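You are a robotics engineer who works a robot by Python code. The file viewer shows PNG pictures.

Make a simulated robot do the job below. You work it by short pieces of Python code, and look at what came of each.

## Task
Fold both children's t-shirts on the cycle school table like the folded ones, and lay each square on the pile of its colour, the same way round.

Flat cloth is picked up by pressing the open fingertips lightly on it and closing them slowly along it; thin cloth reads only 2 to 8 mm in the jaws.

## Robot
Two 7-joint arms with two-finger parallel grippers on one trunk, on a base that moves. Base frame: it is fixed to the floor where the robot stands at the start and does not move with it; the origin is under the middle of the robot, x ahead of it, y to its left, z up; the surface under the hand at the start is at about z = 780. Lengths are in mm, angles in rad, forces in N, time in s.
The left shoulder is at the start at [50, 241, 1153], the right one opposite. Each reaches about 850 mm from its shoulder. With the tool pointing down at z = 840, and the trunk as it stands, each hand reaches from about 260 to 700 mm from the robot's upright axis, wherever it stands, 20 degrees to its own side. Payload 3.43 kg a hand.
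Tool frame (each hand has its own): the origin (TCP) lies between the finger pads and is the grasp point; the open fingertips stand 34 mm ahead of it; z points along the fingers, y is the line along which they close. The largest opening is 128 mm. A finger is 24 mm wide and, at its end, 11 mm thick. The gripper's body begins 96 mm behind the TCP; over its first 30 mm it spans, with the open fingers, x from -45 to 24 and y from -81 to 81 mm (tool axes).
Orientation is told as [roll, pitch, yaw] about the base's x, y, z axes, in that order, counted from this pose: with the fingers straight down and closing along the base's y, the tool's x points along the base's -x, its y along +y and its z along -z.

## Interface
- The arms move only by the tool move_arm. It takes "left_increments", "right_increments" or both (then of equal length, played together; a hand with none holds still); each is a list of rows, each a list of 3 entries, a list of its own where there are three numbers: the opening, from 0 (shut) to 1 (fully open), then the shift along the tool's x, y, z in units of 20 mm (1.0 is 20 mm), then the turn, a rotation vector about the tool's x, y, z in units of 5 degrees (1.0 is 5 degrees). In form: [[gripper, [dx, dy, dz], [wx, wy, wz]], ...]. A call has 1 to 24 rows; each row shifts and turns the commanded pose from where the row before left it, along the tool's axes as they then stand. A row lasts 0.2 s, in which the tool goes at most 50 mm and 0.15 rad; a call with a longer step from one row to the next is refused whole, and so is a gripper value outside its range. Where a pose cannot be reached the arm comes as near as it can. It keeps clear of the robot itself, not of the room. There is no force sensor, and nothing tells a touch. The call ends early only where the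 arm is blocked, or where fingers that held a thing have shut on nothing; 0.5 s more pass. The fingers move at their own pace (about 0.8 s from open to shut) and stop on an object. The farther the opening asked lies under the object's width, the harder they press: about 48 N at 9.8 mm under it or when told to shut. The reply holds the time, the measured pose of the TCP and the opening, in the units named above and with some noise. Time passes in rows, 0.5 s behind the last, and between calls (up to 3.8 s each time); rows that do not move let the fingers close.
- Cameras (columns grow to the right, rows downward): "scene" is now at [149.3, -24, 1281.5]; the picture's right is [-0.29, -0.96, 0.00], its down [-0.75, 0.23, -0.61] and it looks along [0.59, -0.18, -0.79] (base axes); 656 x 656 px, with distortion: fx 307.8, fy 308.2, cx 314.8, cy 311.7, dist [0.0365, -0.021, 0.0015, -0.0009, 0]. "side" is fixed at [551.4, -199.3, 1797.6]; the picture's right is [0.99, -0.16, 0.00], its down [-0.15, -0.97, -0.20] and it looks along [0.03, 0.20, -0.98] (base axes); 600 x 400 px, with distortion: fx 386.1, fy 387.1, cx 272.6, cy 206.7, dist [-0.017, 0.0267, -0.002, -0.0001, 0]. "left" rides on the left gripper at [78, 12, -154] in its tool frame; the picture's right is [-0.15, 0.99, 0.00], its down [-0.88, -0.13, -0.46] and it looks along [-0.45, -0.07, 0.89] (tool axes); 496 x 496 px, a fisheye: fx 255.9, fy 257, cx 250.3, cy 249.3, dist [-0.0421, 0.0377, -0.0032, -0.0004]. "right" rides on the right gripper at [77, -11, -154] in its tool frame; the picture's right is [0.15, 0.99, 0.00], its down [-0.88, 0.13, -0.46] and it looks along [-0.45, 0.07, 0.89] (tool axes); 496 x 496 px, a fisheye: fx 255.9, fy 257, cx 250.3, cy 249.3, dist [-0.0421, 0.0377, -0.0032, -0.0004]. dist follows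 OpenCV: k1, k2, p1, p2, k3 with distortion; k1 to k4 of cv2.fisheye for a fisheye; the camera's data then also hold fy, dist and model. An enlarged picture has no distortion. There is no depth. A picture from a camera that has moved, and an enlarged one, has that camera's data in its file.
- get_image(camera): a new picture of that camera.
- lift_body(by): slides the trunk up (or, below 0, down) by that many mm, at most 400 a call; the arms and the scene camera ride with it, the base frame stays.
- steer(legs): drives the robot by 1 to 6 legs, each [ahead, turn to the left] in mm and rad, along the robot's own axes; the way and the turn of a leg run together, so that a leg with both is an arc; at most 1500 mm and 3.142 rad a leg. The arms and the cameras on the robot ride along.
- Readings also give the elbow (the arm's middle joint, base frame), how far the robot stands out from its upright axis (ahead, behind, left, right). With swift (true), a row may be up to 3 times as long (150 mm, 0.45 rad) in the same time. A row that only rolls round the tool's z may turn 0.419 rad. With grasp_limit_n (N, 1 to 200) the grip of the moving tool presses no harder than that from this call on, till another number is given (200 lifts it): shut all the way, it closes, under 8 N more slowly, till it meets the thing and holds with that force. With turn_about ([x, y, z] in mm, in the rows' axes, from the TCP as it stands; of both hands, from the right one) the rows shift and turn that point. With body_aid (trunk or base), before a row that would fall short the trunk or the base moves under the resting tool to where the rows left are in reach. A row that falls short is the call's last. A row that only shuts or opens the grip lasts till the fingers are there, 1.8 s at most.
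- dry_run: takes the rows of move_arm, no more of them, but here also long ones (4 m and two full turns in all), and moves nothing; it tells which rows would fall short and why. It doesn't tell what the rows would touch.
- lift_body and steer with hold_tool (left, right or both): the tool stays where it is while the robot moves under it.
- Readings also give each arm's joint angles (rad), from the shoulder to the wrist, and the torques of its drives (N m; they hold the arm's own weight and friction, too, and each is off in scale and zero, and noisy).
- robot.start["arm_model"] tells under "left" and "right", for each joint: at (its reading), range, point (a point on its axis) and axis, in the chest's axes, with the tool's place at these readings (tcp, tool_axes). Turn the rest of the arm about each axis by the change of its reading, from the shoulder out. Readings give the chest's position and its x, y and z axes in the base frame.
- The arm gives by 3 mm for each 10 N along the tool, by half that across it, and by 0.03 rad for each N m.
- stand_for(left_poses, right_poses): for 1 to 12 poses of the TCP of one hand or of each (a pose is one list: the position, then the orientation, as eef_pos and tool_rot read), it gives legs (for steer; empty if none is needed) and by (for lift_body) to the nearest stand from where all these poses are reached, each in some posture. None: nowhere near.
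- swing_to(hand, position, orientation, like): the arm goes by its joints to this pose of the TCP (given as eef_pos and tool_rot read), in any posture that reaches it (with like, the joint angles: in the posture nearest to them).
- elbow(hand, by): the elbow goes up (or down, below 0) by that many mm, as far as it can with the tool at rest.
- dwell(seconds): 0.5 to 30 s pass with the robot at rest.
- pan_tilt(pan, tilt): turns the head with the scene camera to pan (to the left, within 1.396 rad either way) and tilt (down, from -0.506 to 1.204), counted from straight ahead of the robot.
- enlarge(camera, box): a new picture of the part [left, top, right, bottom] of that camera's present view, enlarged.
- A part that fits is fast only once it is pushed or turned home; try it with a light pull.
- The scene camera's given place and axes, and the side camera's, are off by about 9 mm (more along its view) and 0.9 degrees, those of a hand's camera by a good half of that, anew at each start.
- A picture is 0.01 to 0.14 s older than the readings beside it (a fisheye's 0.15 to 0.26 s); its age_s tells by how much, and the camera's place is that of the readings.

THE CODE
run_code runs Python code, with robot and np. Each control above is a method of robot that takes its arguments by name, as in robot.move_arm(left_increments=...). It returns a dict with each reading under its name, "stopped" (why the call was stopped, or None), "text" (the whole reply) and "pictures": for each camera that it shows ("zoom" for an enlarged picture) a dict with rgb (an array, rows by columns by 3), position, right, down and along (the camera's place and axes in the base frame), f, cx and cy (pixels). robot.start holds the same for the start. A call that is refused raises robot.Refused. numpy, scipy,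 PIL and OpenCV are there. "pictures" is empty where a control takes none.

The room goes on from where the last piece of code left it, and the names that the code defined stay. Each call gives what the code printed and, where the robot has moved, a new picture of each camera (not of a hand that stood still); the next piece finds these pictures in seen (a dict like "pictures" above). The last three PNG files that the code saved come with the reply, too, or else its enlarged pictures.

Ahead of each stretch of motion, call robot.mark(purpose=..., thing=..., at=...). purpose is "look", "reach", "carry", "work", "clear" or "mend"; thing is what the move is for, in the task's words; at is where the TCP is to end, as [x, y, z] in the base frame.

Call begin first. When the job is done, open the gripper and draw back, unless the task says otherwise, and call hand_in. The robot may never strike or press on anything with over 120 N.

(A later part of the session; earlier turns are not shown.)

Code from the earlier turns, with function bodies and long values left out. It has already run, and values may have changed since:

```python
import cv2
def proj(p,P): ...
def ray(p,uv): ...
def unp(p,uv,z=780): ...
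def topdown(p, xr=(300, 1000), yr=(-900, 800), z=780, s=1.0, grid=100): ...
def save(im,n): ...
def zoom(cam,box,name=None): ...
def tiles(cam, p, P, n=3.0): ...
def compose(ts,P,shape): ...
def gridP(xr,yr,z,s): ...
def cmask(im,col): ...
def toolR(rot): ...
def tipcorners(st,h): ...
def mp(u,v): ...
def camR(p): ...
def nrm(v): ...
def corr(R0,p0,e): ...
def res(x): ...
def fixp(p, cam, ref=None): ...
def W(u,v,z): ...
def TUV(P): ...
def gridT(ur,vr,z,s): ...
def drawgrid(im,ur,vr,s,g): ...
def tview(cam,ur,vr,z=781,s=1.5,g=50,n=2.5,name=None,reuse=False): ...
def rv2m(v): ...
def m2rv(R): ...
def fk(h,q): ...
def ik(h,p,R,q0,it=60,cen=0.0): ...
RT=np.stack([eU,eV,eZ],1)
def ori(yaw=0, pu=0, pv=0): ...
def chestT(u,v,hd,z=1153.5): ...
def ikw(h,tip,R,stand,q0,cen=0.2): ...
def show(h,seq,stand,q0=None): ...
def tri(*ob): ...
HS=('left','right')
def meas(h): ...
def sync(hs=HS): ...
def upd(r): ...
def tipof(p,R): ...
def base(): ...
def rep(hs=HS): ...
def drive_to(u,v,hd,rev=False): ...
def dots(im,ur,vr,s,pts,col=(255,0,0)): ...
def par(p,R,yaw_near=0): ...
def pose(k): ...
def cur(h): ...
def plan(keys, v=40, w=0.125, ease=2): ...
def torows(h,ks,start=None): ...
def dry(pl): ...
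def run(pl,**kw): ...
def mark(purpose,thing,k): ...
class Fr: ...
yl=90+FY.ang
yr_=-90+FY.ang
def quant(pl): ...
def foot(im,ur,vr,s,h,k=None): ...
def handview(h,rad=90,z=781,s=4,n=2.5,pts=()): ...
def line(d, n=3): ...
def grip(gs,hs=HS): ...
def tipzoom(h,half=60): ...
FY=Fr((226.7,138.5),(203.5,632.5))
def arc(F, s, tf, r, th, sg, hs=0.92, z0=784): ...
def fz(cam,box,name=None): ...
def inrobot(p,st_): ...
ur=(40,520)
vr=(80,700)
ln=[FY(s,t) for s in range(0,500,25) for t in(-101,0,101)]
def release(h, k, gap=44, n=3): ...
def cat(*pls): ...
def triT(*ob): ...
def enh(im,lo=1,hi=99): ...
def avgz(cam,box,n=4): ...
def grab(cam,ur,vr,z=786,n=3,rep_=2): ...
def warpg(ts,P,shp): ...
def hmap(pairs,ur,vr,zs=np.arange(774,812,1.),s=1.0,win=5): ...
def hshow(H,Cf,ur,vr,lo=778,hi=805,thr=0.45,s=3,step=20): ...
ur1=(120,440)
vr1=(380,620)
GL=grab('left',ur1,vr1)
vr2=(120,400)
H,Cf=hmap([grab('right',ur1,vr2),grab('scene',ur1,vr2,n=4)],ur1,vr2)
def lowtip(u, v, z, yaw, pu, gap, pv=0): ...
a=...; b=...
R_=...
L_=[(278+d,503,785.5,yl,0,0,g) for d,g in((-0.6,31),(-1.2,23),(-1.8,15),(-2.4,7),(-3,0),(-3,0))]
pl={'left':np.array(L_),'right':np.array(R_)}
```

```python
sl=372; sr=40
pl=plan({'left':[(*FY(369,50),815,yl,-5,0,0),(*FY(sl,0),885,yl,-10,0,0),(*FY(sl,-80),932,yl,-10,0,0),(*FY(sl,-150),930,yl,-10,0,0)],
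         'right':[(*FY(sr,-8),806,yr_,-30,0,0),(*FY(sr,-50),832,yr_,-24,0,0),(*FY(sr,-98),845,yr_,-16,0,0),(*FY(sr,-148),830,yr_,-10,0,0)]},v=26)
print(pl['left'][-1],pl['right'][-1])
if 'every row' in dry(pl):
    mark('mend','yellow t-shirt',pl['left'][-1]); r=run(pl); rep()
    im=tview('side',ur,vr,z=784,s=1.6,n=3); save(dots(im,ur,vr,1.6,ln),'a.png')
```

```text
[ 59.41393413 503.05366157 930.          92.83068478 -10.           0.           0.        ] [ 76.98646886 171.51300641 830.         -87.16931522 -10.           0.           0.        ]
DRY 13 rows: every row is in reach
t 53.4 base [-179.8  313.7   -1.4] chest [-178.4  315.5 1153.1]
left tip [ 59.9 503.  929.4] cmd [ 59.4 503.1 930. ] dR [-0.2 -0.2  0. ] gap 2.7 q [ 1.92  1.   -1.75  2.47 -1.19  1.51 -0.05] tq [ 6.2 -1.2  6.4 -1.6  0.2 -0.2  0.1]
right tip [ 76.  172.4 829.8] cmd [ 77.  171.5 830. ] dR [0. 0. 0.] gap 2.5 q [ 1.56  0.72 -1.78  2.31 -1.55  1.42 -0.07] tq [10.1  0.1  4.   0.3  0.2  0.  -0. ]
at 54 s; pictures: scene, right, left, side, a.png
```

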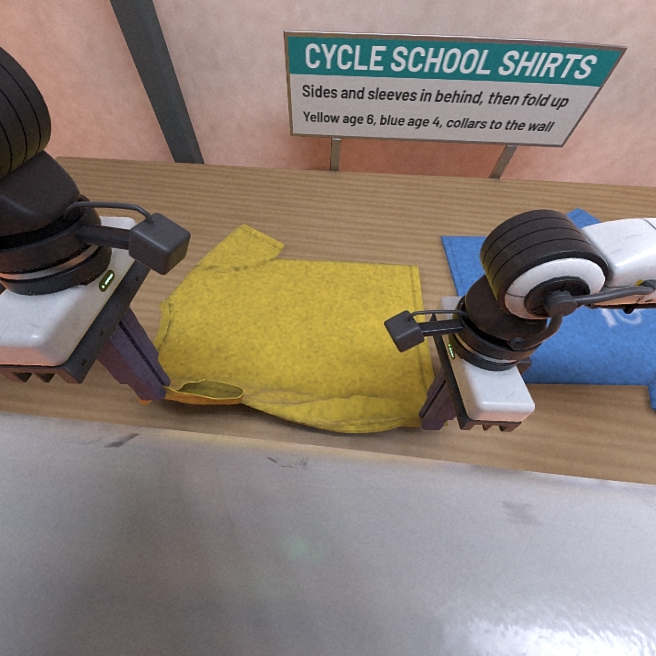

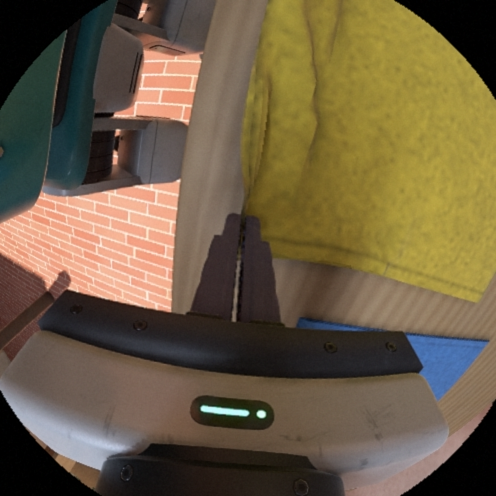

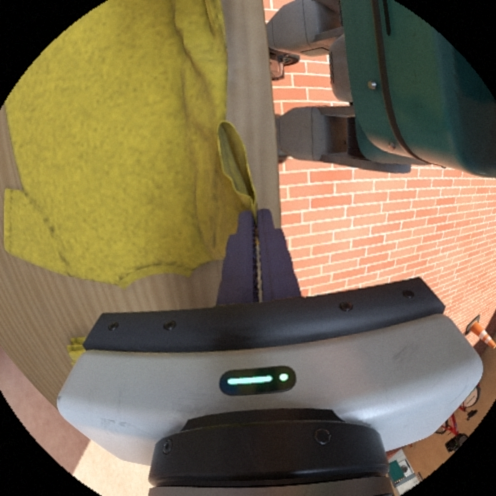

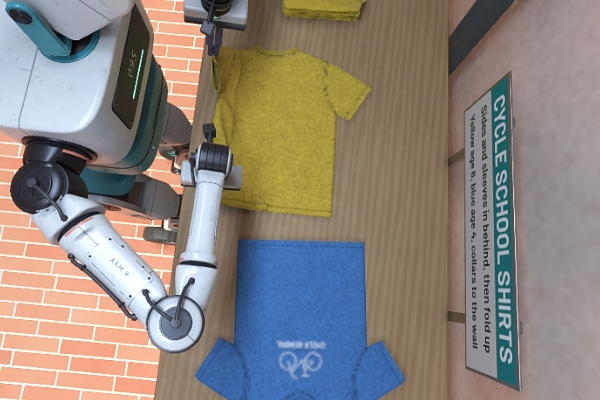

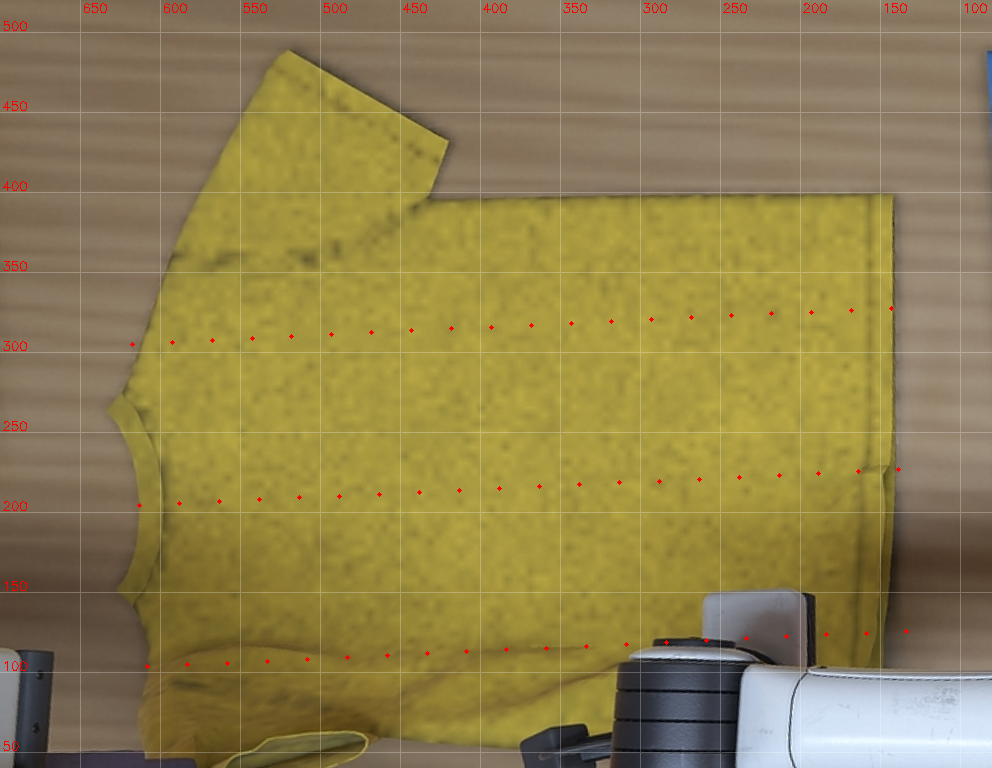

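```python
FY=Fr((218.5,140),(207.5,629.5)); print(FY.ang,FY.inv(cur('left')),FY.inv(cur('right')))
yl=90+FY.ang; yr_=-90+FY.ang; sl=367; sr=35
pl=plan({'left':[(*FY(sl,-90),922,yl,-17,0,0),(*FY(sl,-25),880,yl,-28,0,0),(*FY(sl,15),828,yl,-36,0,0),(*FY(sl,26),799,yl,-38,0,0)],
         'right':[(*FY(sr,-112),838,yr_,-17,0,0),(*FY(sr,-85),828,yr_,-28,0,0),(*FY(sr,-69),810,yr_,-38,0,0),(*FY(sr,-64),798,yr_,-42,0,0)]},v=26)
ln=[FY(s,t) for s in range(0,500,25) for t in(-101,0,101)]
if 'every row' in dry(pl):
    mark('mend','yellow t-shirt',pl['left'][-1]); r=run(pl); rep()
    im=tview('scene',ur,vr,z=786,s=2,n=3); save(dots(im,ur,vr,2,ln),'a.png')
```

```text
1.2873289415250384 [ 366.53609309 -150.88946284] [  34.68432931 -140.76983473]
DRY 12 rows: every row is in reach
t 56.6 base [-179.8  313.7   -1.4] chest [-178.6  315.5 1152.6]
left tip [235.7 507.4 798.2] cmd [236.2 507.5 799. ] dR [-0.2 -0.1 -0.2] gap 2.7 q [ 1.47  0.44 -1.9   1.07 -1.09  1.74 -0.94] tq [12.7  1.2  6.9 -0.2  0.4  0.4  0.1]
right tip [153.7 174.1 797.6] cmd [153.7 173.6 798. ] dR [-0.1 -0.3  0. ] gap 2.3 q [ 1.38  0.42 -1.77  1.34 -1.11  1.72 -0.71] tq [14.9 -0.   4.5 -0.5  0.6  0.4 -0.1]
at 57 s; pictures: scene, right, left, side, a.png
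```

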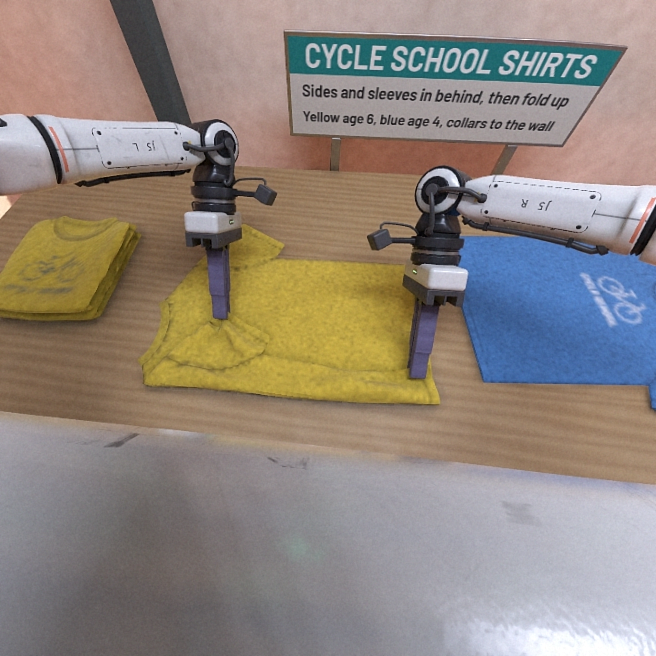

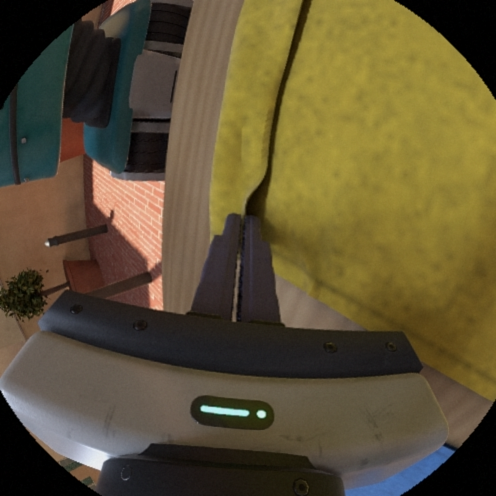

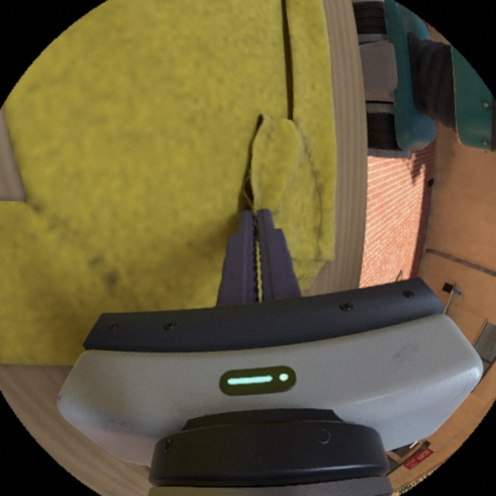

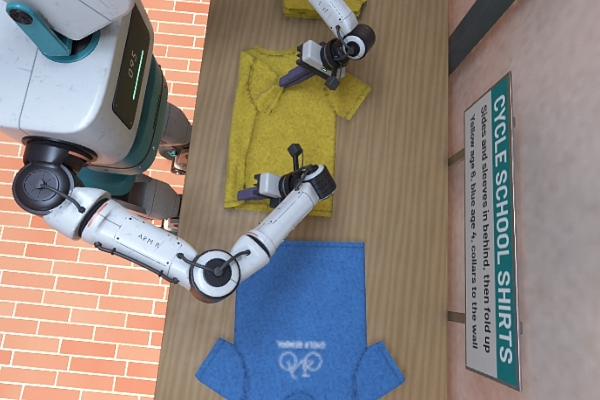

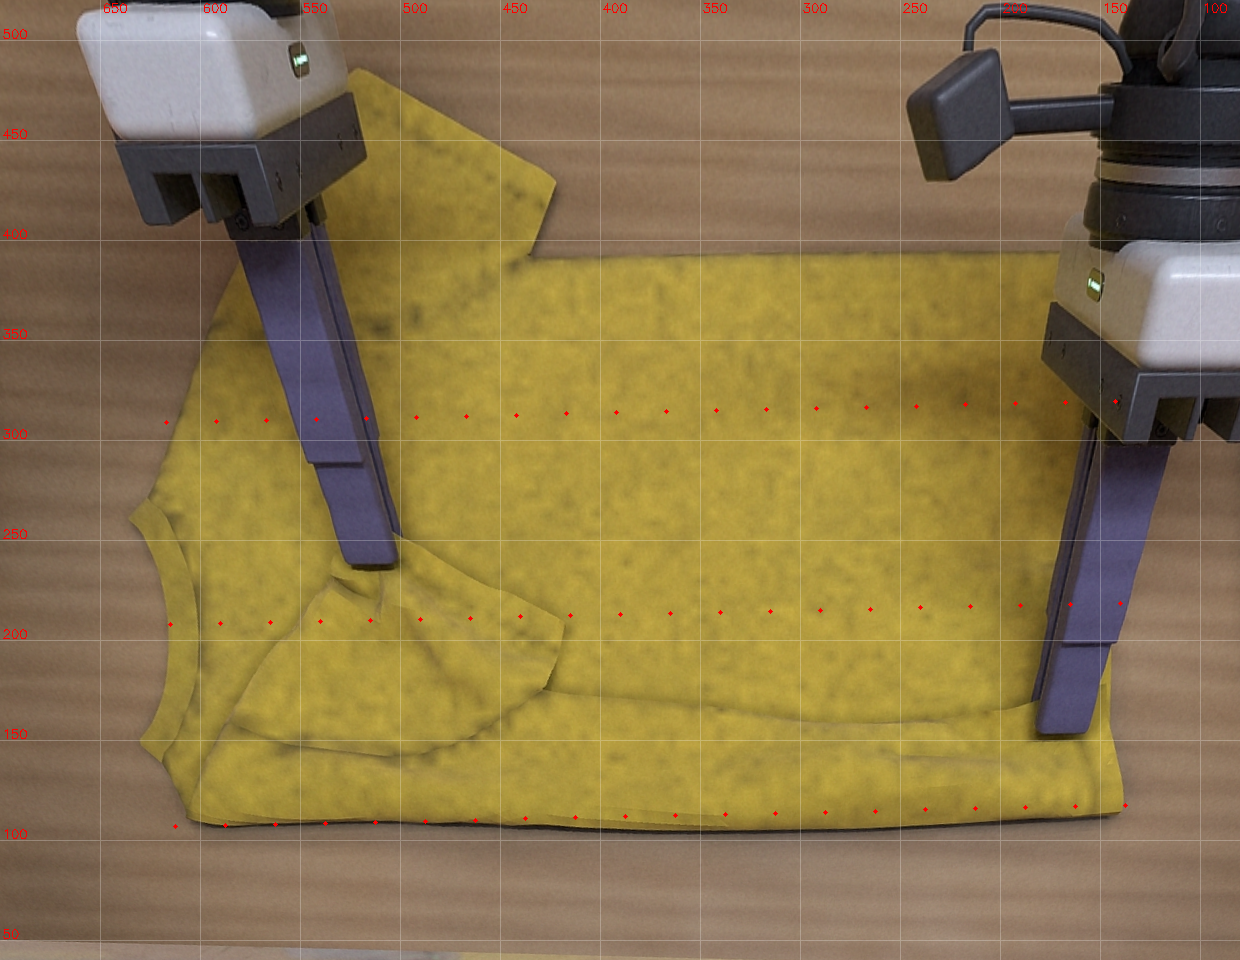

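```python
p1=line({'left':(*FY(sl,33),796,yl,-38,0,0),'right':(*FY(sr-3,-53),795,yr_,-42,0,0)},2)
p2={h:release(h,p1[h][-1],gap=27,n=3) for h in HS}
pl=cat(p1,p2); mark('clear','yellow t-shirt',pl['left'][-1]); r=run(pl)
pl=quant(plan({'left':[(*FY(sl,48),812,yl,-33,0,27),(*FY(sl,110),835,yl,-15,0,27),(*FY(378,220),820,yl,0,0,27)],
         'right':[(*FY(sr-3,-35),811,yr_,-37,0,27),(*FY(sr-5,40),835,yr_,-18,0,27),(*FY(24,160),815,yr_,-4,0,27)]},v=30))
if 'every row' in dry(pl):
    mark('reach','yellow t-shirt',pl['left'][-1]); r=run(pl); rep()
    im=tview('scene',ur,vr,z=785,s=2,n=3); save(dots(im,ur,vr,2,ln),'a.png')
```

```text
DRY 10 rows: every row is in reach
t 60.5 base [-179.8  313.7   -1.4] chest [-178.5  315.3 1152.7]
left tip [429.6 522.3 819.6] cmd [430.  522.8 820. ] dR [-0.   0.2  0.1] gap 26.8 q [ 1.59  0.43 -1.86  0.98 -1.39  1.35 -1.  ] tq [13.6  0.8  6.7 -1.  -0.1 -0.3  0.1]
right tip [377.9 167.5 813.9] cmd [377.9 167.6 815. ] dR [-0.1  0.2 -0.2] gap 27.4 q [ 1.53  0.32 -1.75  1.07 -1.46  1.44 -0.87] tq [17.2  0.2  4.8 -0.4  0.1  0.  -0. ]
at 60 s; pictures: scene, right, left, side, a.png
```

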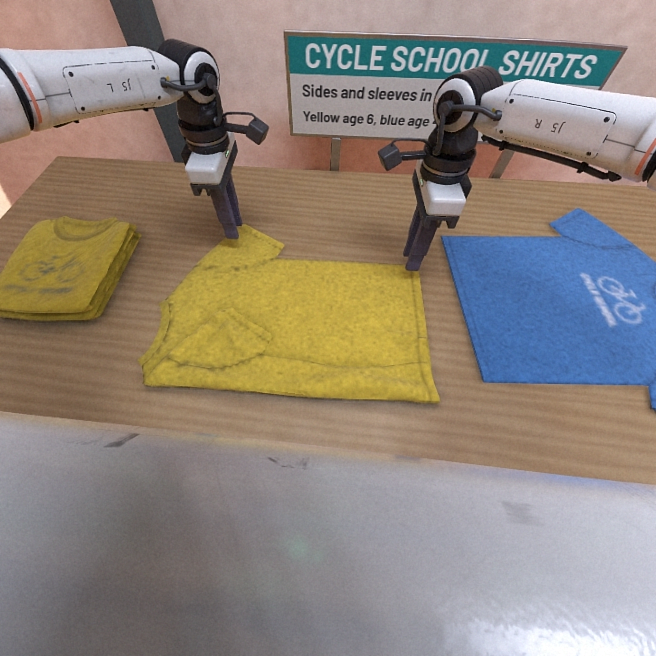

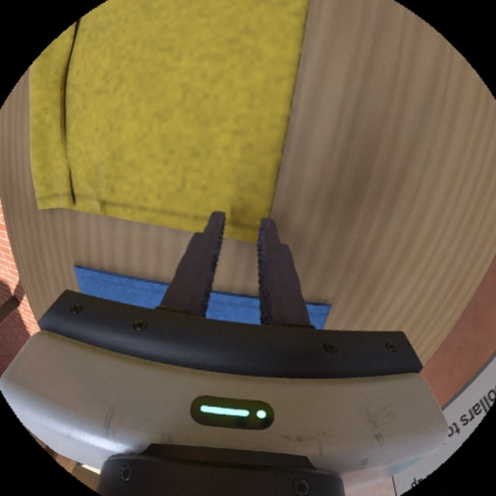

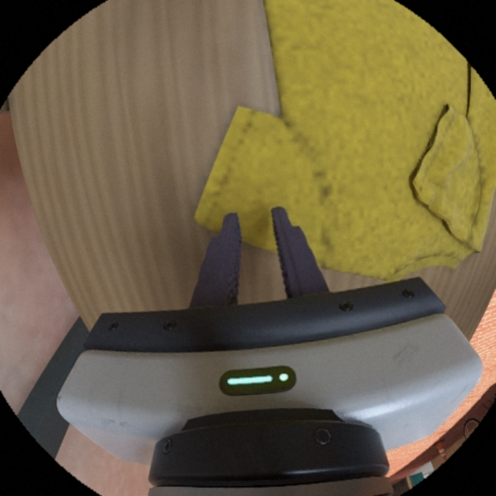

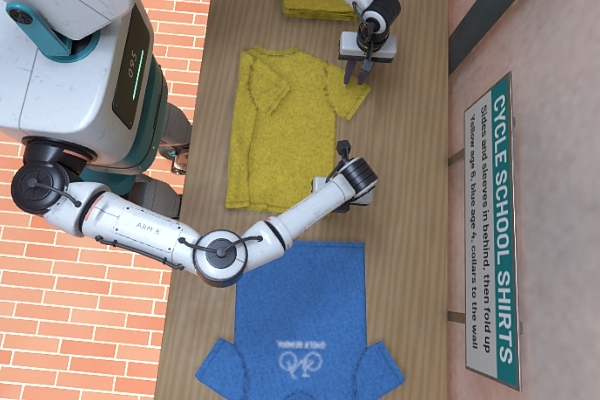

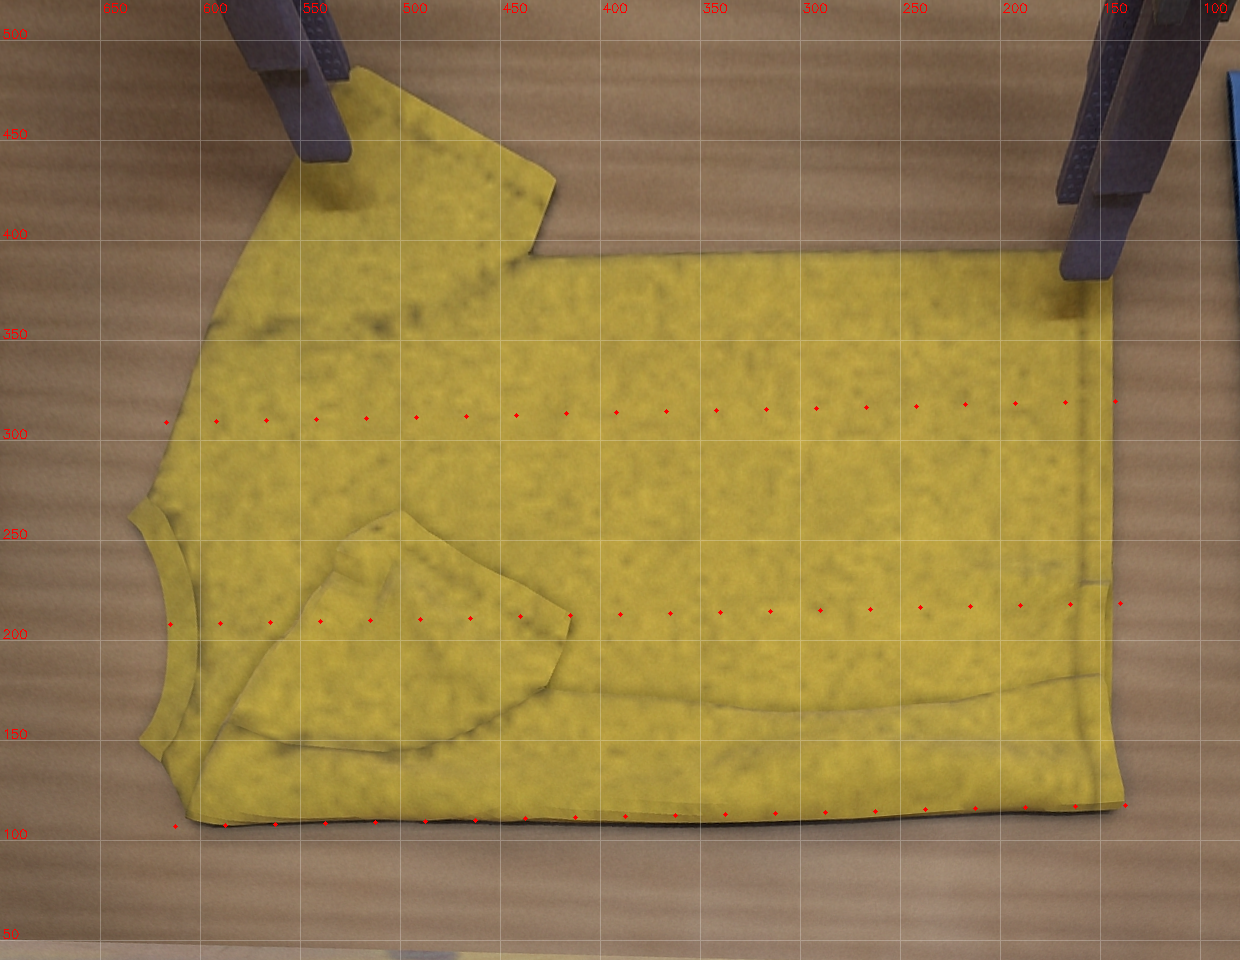

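```python
kL=(473,518,779.5,yl,0,0,27); kR=(386,164,778.5,yr_,-4,0,27)
def planview(h,k,rad=70,z=783,s=4):
    ur=(int(k[0]-rad),int(k[0]-rad)+2*rad); vr=(int(k[1]-rad),int(k[1]-rad)+2*rad)
    return foot(tview(h,ur,vr,z=z,s=s,g=20,n=3),ur,vr,s,h,k)
save(np.hstack([planview('left',kL),planview('right',kR)]),'a.png')
pl=plan({'left':[(468,518,797,yl,0,0,27),kL],'right':[(385,164,797,yr_,-4,0,27),kR]},v=16,ease=1); dry(pl);
```

```text
DRY 6 rows: every row is in reach
at 60 s; pictures: scene, side, a.png
```

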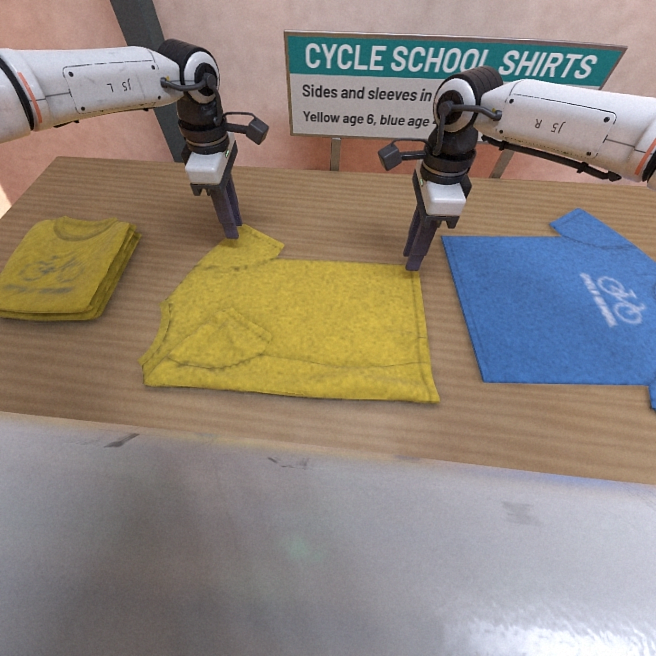

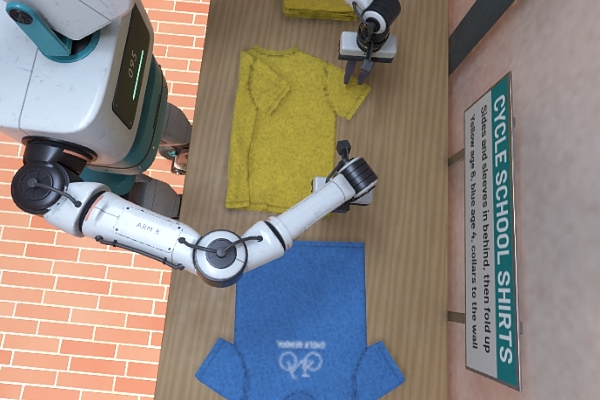

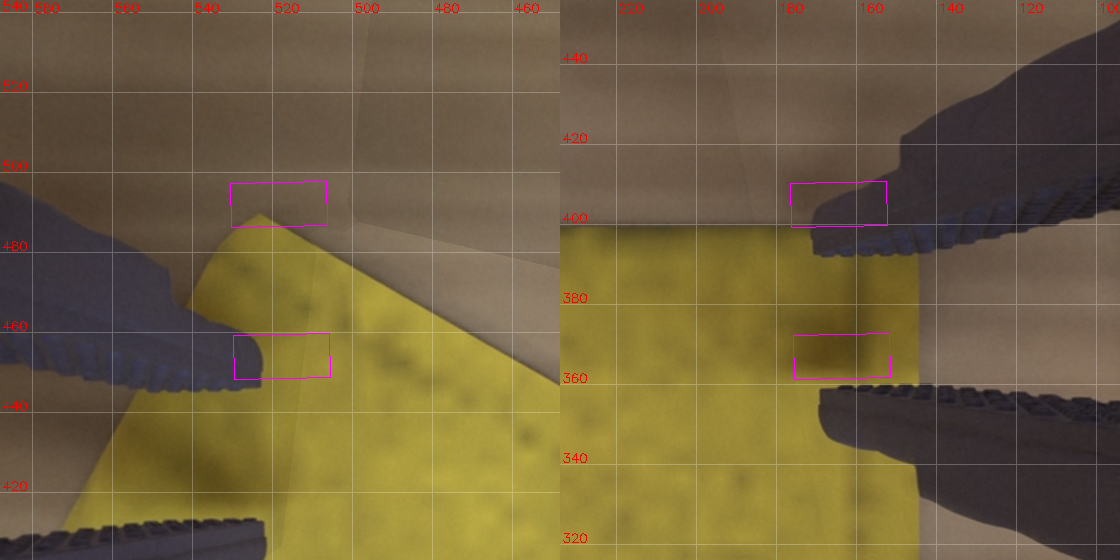

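```python
kL=(476.5,521,780,yl,0,0,27); kR=(388.5,164,779,yr_,-4,0,27)
pl=plan({'left':[(471,521,797,yl,0,0,27),kL],'right':[(387,164,797,yr_,-4,0,27),kR]},v=16,ease=1)
def scoop(k,dirv,gs=(21,15,9,0,0),hold=3):
    # close while the finger opposite to dirv stays put
    k=np.array(k,float); o=[]
    for g in gs:
        q=k.copy(); q[6]=g; q[:2]-=np.array(dirv)*(k[6]-max(g,hold))/2; o.append(q)
    return np.array(o)
if 'every row' in dry(pl):
    mark('reach','yellow t-shirt',pl['left'][-1]); r=run(pl); rep()
    save(np.hstack([tipzoom('left'),tipzoom('right')]),'a.png')
```

```text
DRY 6 rows: every row is in reach
t 62.0 base [-179.8  313.7   -1.4] chest [-179.5  315.5 1153. ]
left tip [475.2 520.6 782.2] cmd [476.5 521.  780. ] dR [-0.2 -0.   0.1] gap 27.0 q [ 1.44  0.13 -1.82  0.34 -1.36  1.36 -1.32] tq [12.4  0.2  2.6 -1.5 -0.1 -0.6 -0.1]
right tip [388.4 164.3 781.2] cmd [388.5 164.  779. ] dR [-0.1  0.  -0.2] gap 27.4 q [ 1.47  0.27 -1.76  0.96 -1.48  1.4  -0.94] tq [14.6 -0.2  3.3 -0.4  0.1 -0.2  0.1]
at 62 s; pictures: scene, right, left, side, a.png
```

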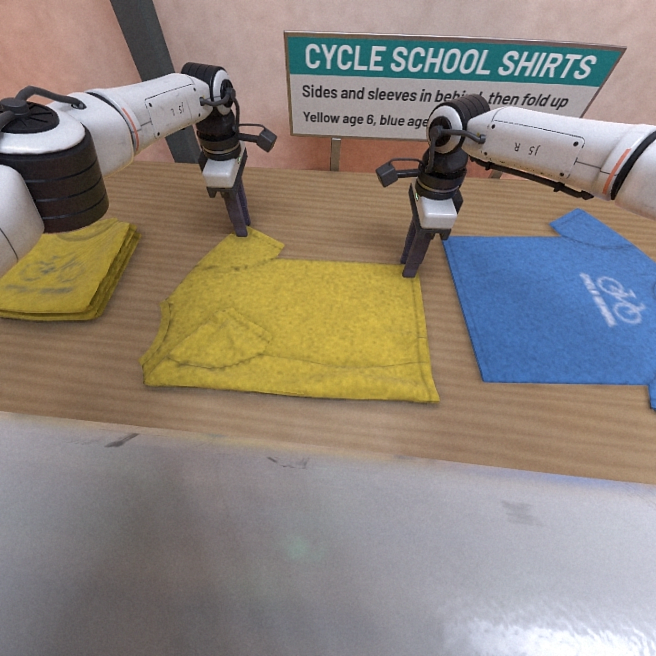

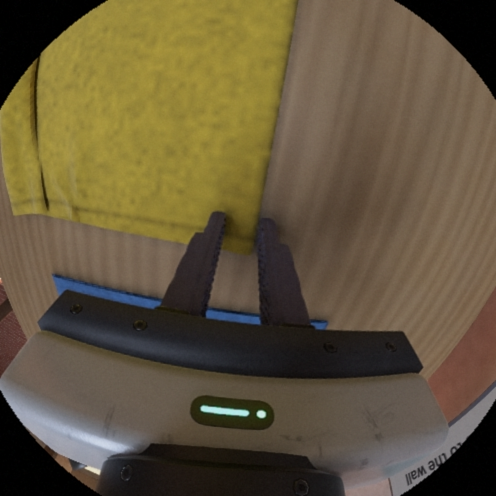

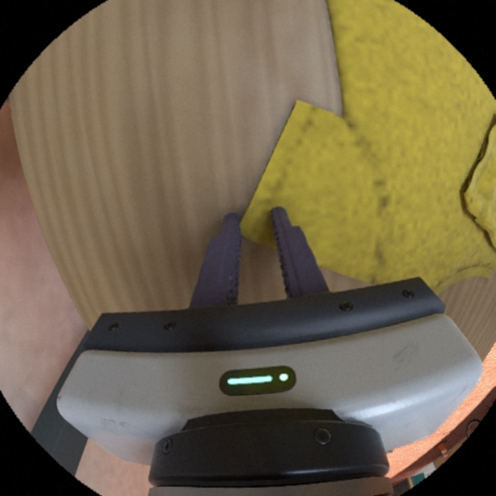

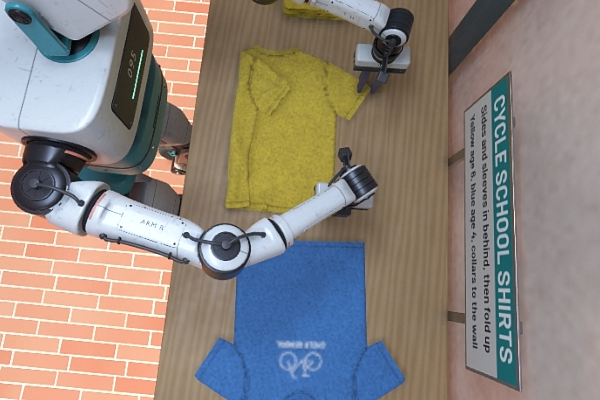

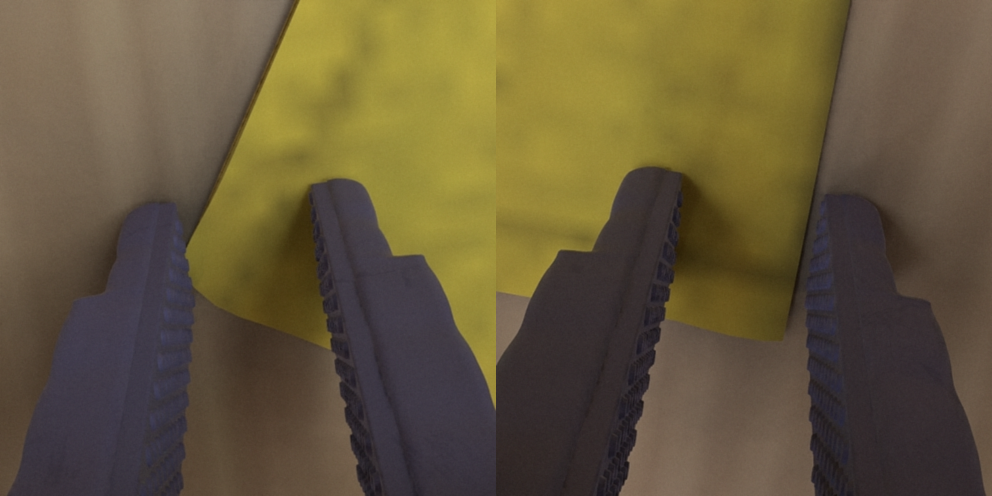

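```python
pl={'left':scoop(cur('left'),FY.n,gs=(22,17,12,6,0,0)),'right':scoop(cur('right'),FY.n,gs=(22,17,12,6,0,0))}
pl['right'][:,2]+=np.linspace(0.1,0.8,6)
mark('reach','yellow t-shirt',pl['left'][-1]); r=run(pl); rep()
save(np.hstack([tipzoom('left'),tipzoom('right')]),'a.png')
```

```text
t 63.4 base [-179.7  313.7   -1.4] chest [-179.   315.4 1152.8]
left tip [466.3 520.5 782.2] cmd [464.5 520.7 780. ] dR [-0.3 -0.4  0.1] gap 1.5 q [ 1.47  0.24 -1.84  0.57 -1.38  1.33 -1.2 ] tq [11.5  0.9  3.4 -0.9  0.1  0.2 -0. ]
right tip [377.3 164.4 781.5] cmd [376.5 163.7 779.8] dR [ 0.   0.  -0.2] gap 3.2 q [ 1.48  0.31 -1.76  1.04 -1.49  1.39 -0.89] tq [15.   0.7  3.5 -0.5  0.2  0.2 -0. ]
at 63 s; pictures: scene, right, left, side, a.png
```

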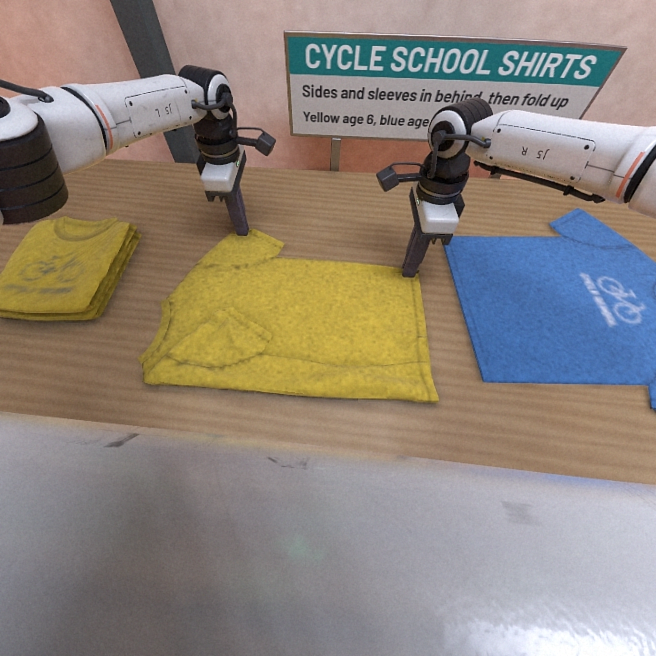

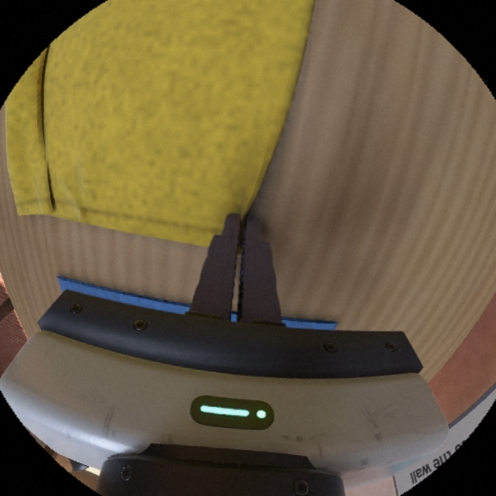

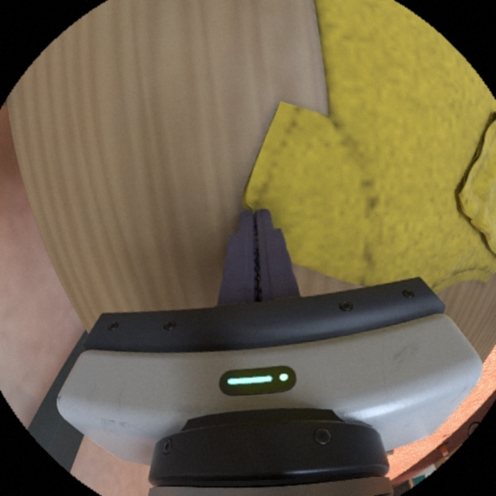

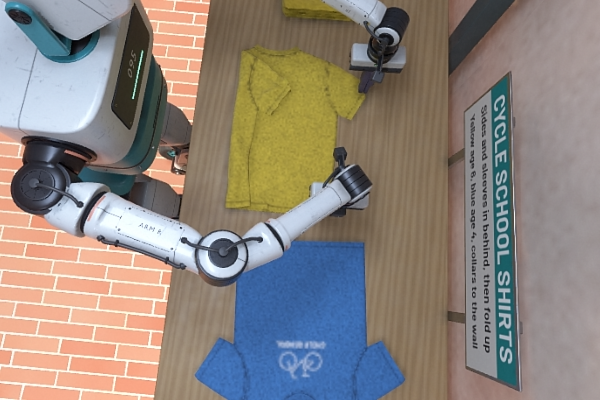

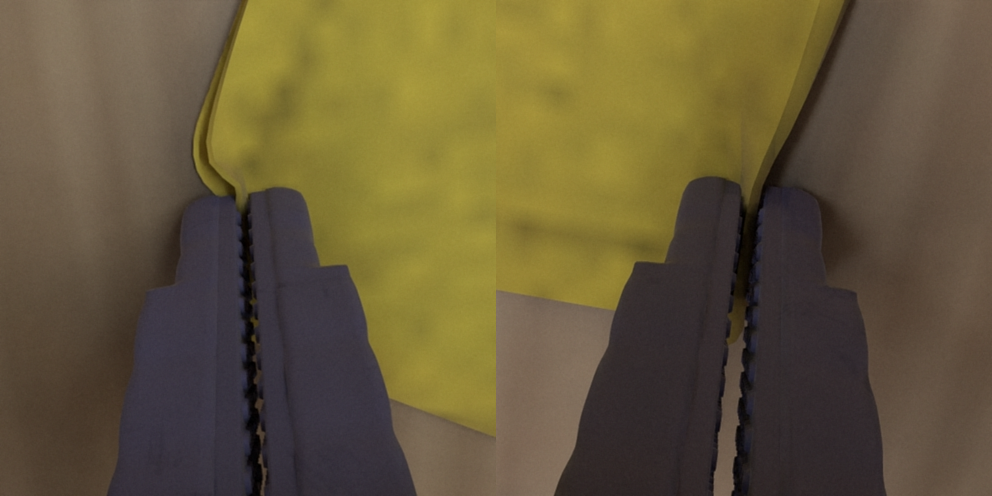

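```python
sl=FY.inv(cur('left'))[0]; sr=FY.inv(cur('right'))[0]; print(sl,sr)
pl=plan({'left':[(*FY(sl,t),z,yl,p,0,0) for t,z,p in((228,832,3),(163,892,9),(90,908,15),(25,875,21),(-14,828,26),(-22,804,27))],
         'right':[(*FY(sr,t),z,yr_,p,0,0) for t,z,p in((149,803,2),(127,823,12),(103,829,23),(81,820,33),(69,807,40),(66,798,42))]},v=30)
if 'every row' in dry(pl):
    mark('work','yellow t-shirt',pl['left'][-1]); r=run(pl); rep()
    ur=(60,400); im=tview('side',ur,vr,z=787,s=2,n=3); save(dots(im,ur,vr,2,ln),'a.png')
```

```text
375.10754697567387 20.17468195035821
DRY 16 rows: left hand would fall short: row 14 (row 14: joint 4 at its end (1 is at the shoulder); short by 10.0 mm and 0.017 rad; the last pose is in reach with the trunk moved by 50.0 mm; with body_aid the robot looks for a place from which the rows are in reach)
at 63 s; pictures: scene, side
```

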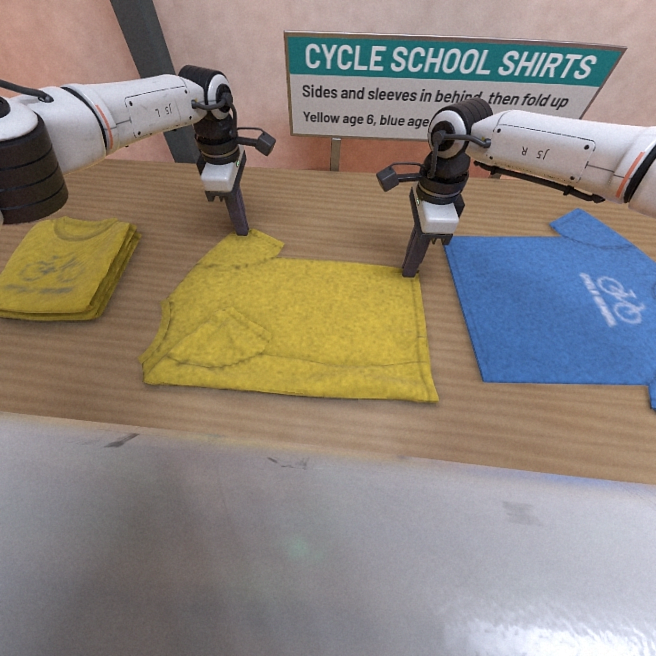

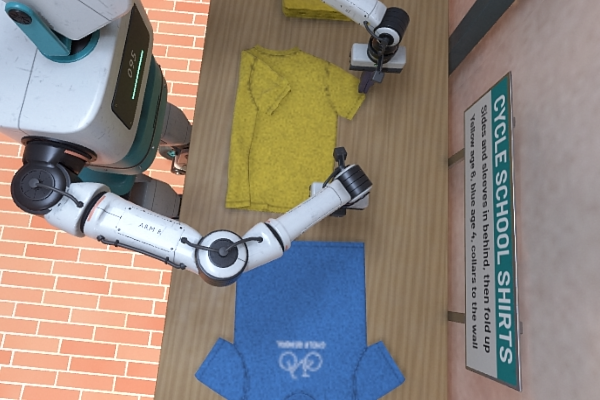

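```python
pl=plan({'left':[(*FY(sl,t),z,yl,p,p*0.4,0) for t,z,p in((228,832,3),(163,892,8),(90,908,12),(25,875,16),(-14,828,19),(-22,804,20))],
         'right':[(*FY(sr,t),z,yr_,p,0,0) for t,z,p in((149,803,2),(127,823,12),(103,829,23),(81,820,33),(69,807,39),(66,798,40))]},v=30)
if 'every row' in dry(pl):
    mark('work','yellow t-shirt',pl['left'][-1]); r=run(pl); rep()
    ur=(60,400); im=tview('side',ur,vr,z=787,s=2,n=3); save(dots(im,ur,vr,2,ln),'a.png')
```

```text
DRY 16 rows: every row is in reach
t 67.0 base [-179.8  313.7   -1.4] chest [-178.5  315.4 1153.2]
left tip [187.6 514.2 803.5] cmd [188.1 514.5 804. ] dR [-0.2  0.2  0. ] gap 1.5 q [ 1.72  0.77 -2.16  2.42 -2.21  1.38  0.26] tq [ 8.   0.7  6.9  1.1 -0.3  0.  -0. ]
right tip [283.6 161.7 797.8] cmd [284.  161.7 798. ] dR [0.1 0.1 0. ] gap 3.0 q [ 1.46  0.7  -2.04  2.25 -2.72  1.34  0.25] tq [10.9  0.2  4.8  1.1 -0.5  0.2 -0.1]
at 67 s; pictures: scene, right, left, side, a.png
```

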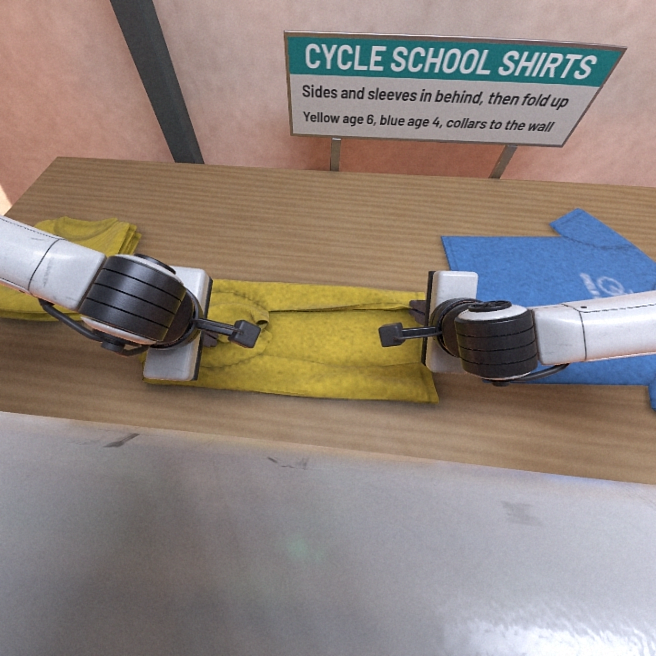

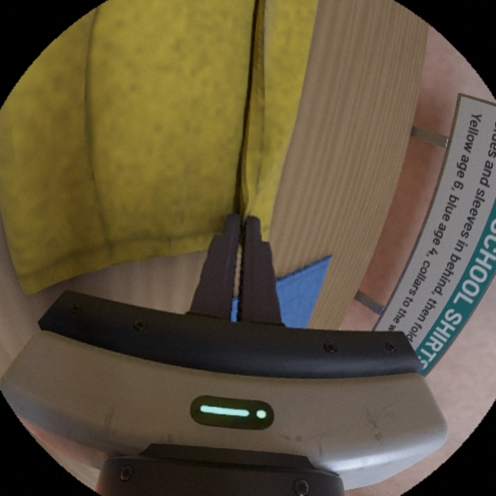

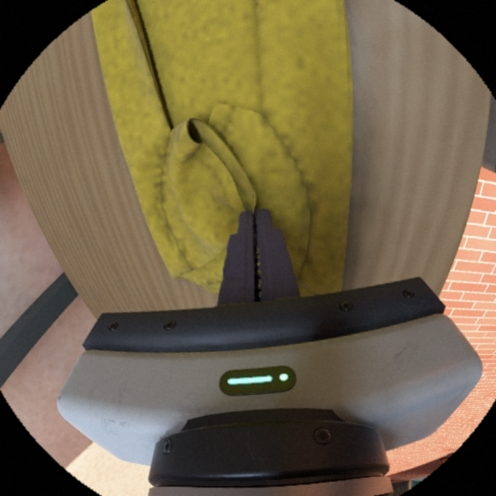

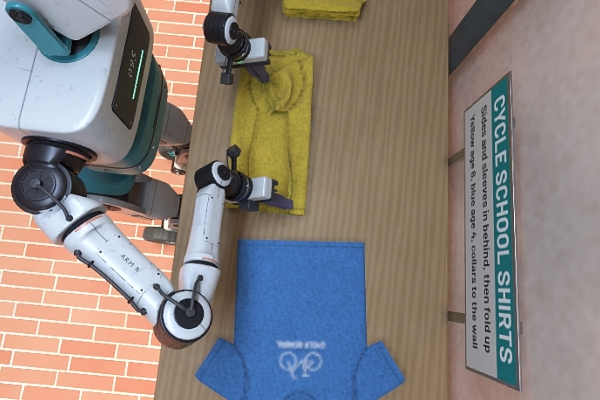

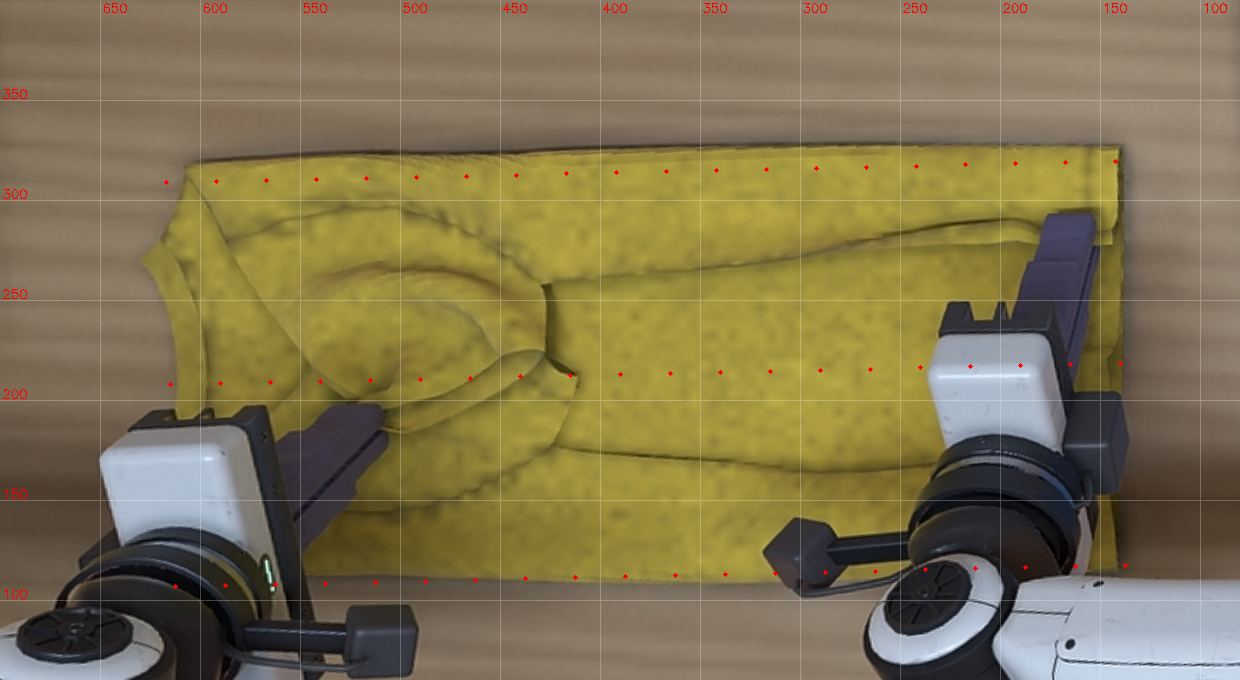

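```python
pl=plan({'left':[(*FY(sl,-47),801,yl,17,11,0)],'right':[(*FY(sr,42),796,yr_,35,0,0)]},v=10,ease=1)
if 'every row' in dry(pl):
    mark('work','yellow t-shirt',pl['left'][-1]); r=run(pl); rep()
    im=tview('side',ur,vr,z=787,s=2,n=3); save(dots(im,ur,vr,2,ln),'a.png')
    save(np.hstack([tipzoom('left',90),tipzoom('right',90)]),'b.png')
```

```text
DRY 4 rows: every row is in reach
t 68.4 base [-179.8  313.7   -1.4] chest [-178.5  315.4 1152.8]
left tip [163.8 513.8 800.2] cmd [163.1 514.  801. ] dR [-0.1  0.1  0.2] gap 1.5 q [ 1.69  0.7  -2.14  2.44 -2.14  1.45  0.31] tq [ 7.4  0.6  5.8  1.9 -0.3  0.1 -0. ]
right tip [260.1 161.2 796. ] cmd [260.  161.1 796. ] dR [-0.2 -0.   0.1] gap 3.0 q [ 1.49  0.7  -2.04  2.29 -2.6   1.34  0.23] tq [10.6  0.   4.4  0.7 -0.6  0.3 -0. ]
at 68 s; pictures: scene, right, left, side, a.png, b.png
```

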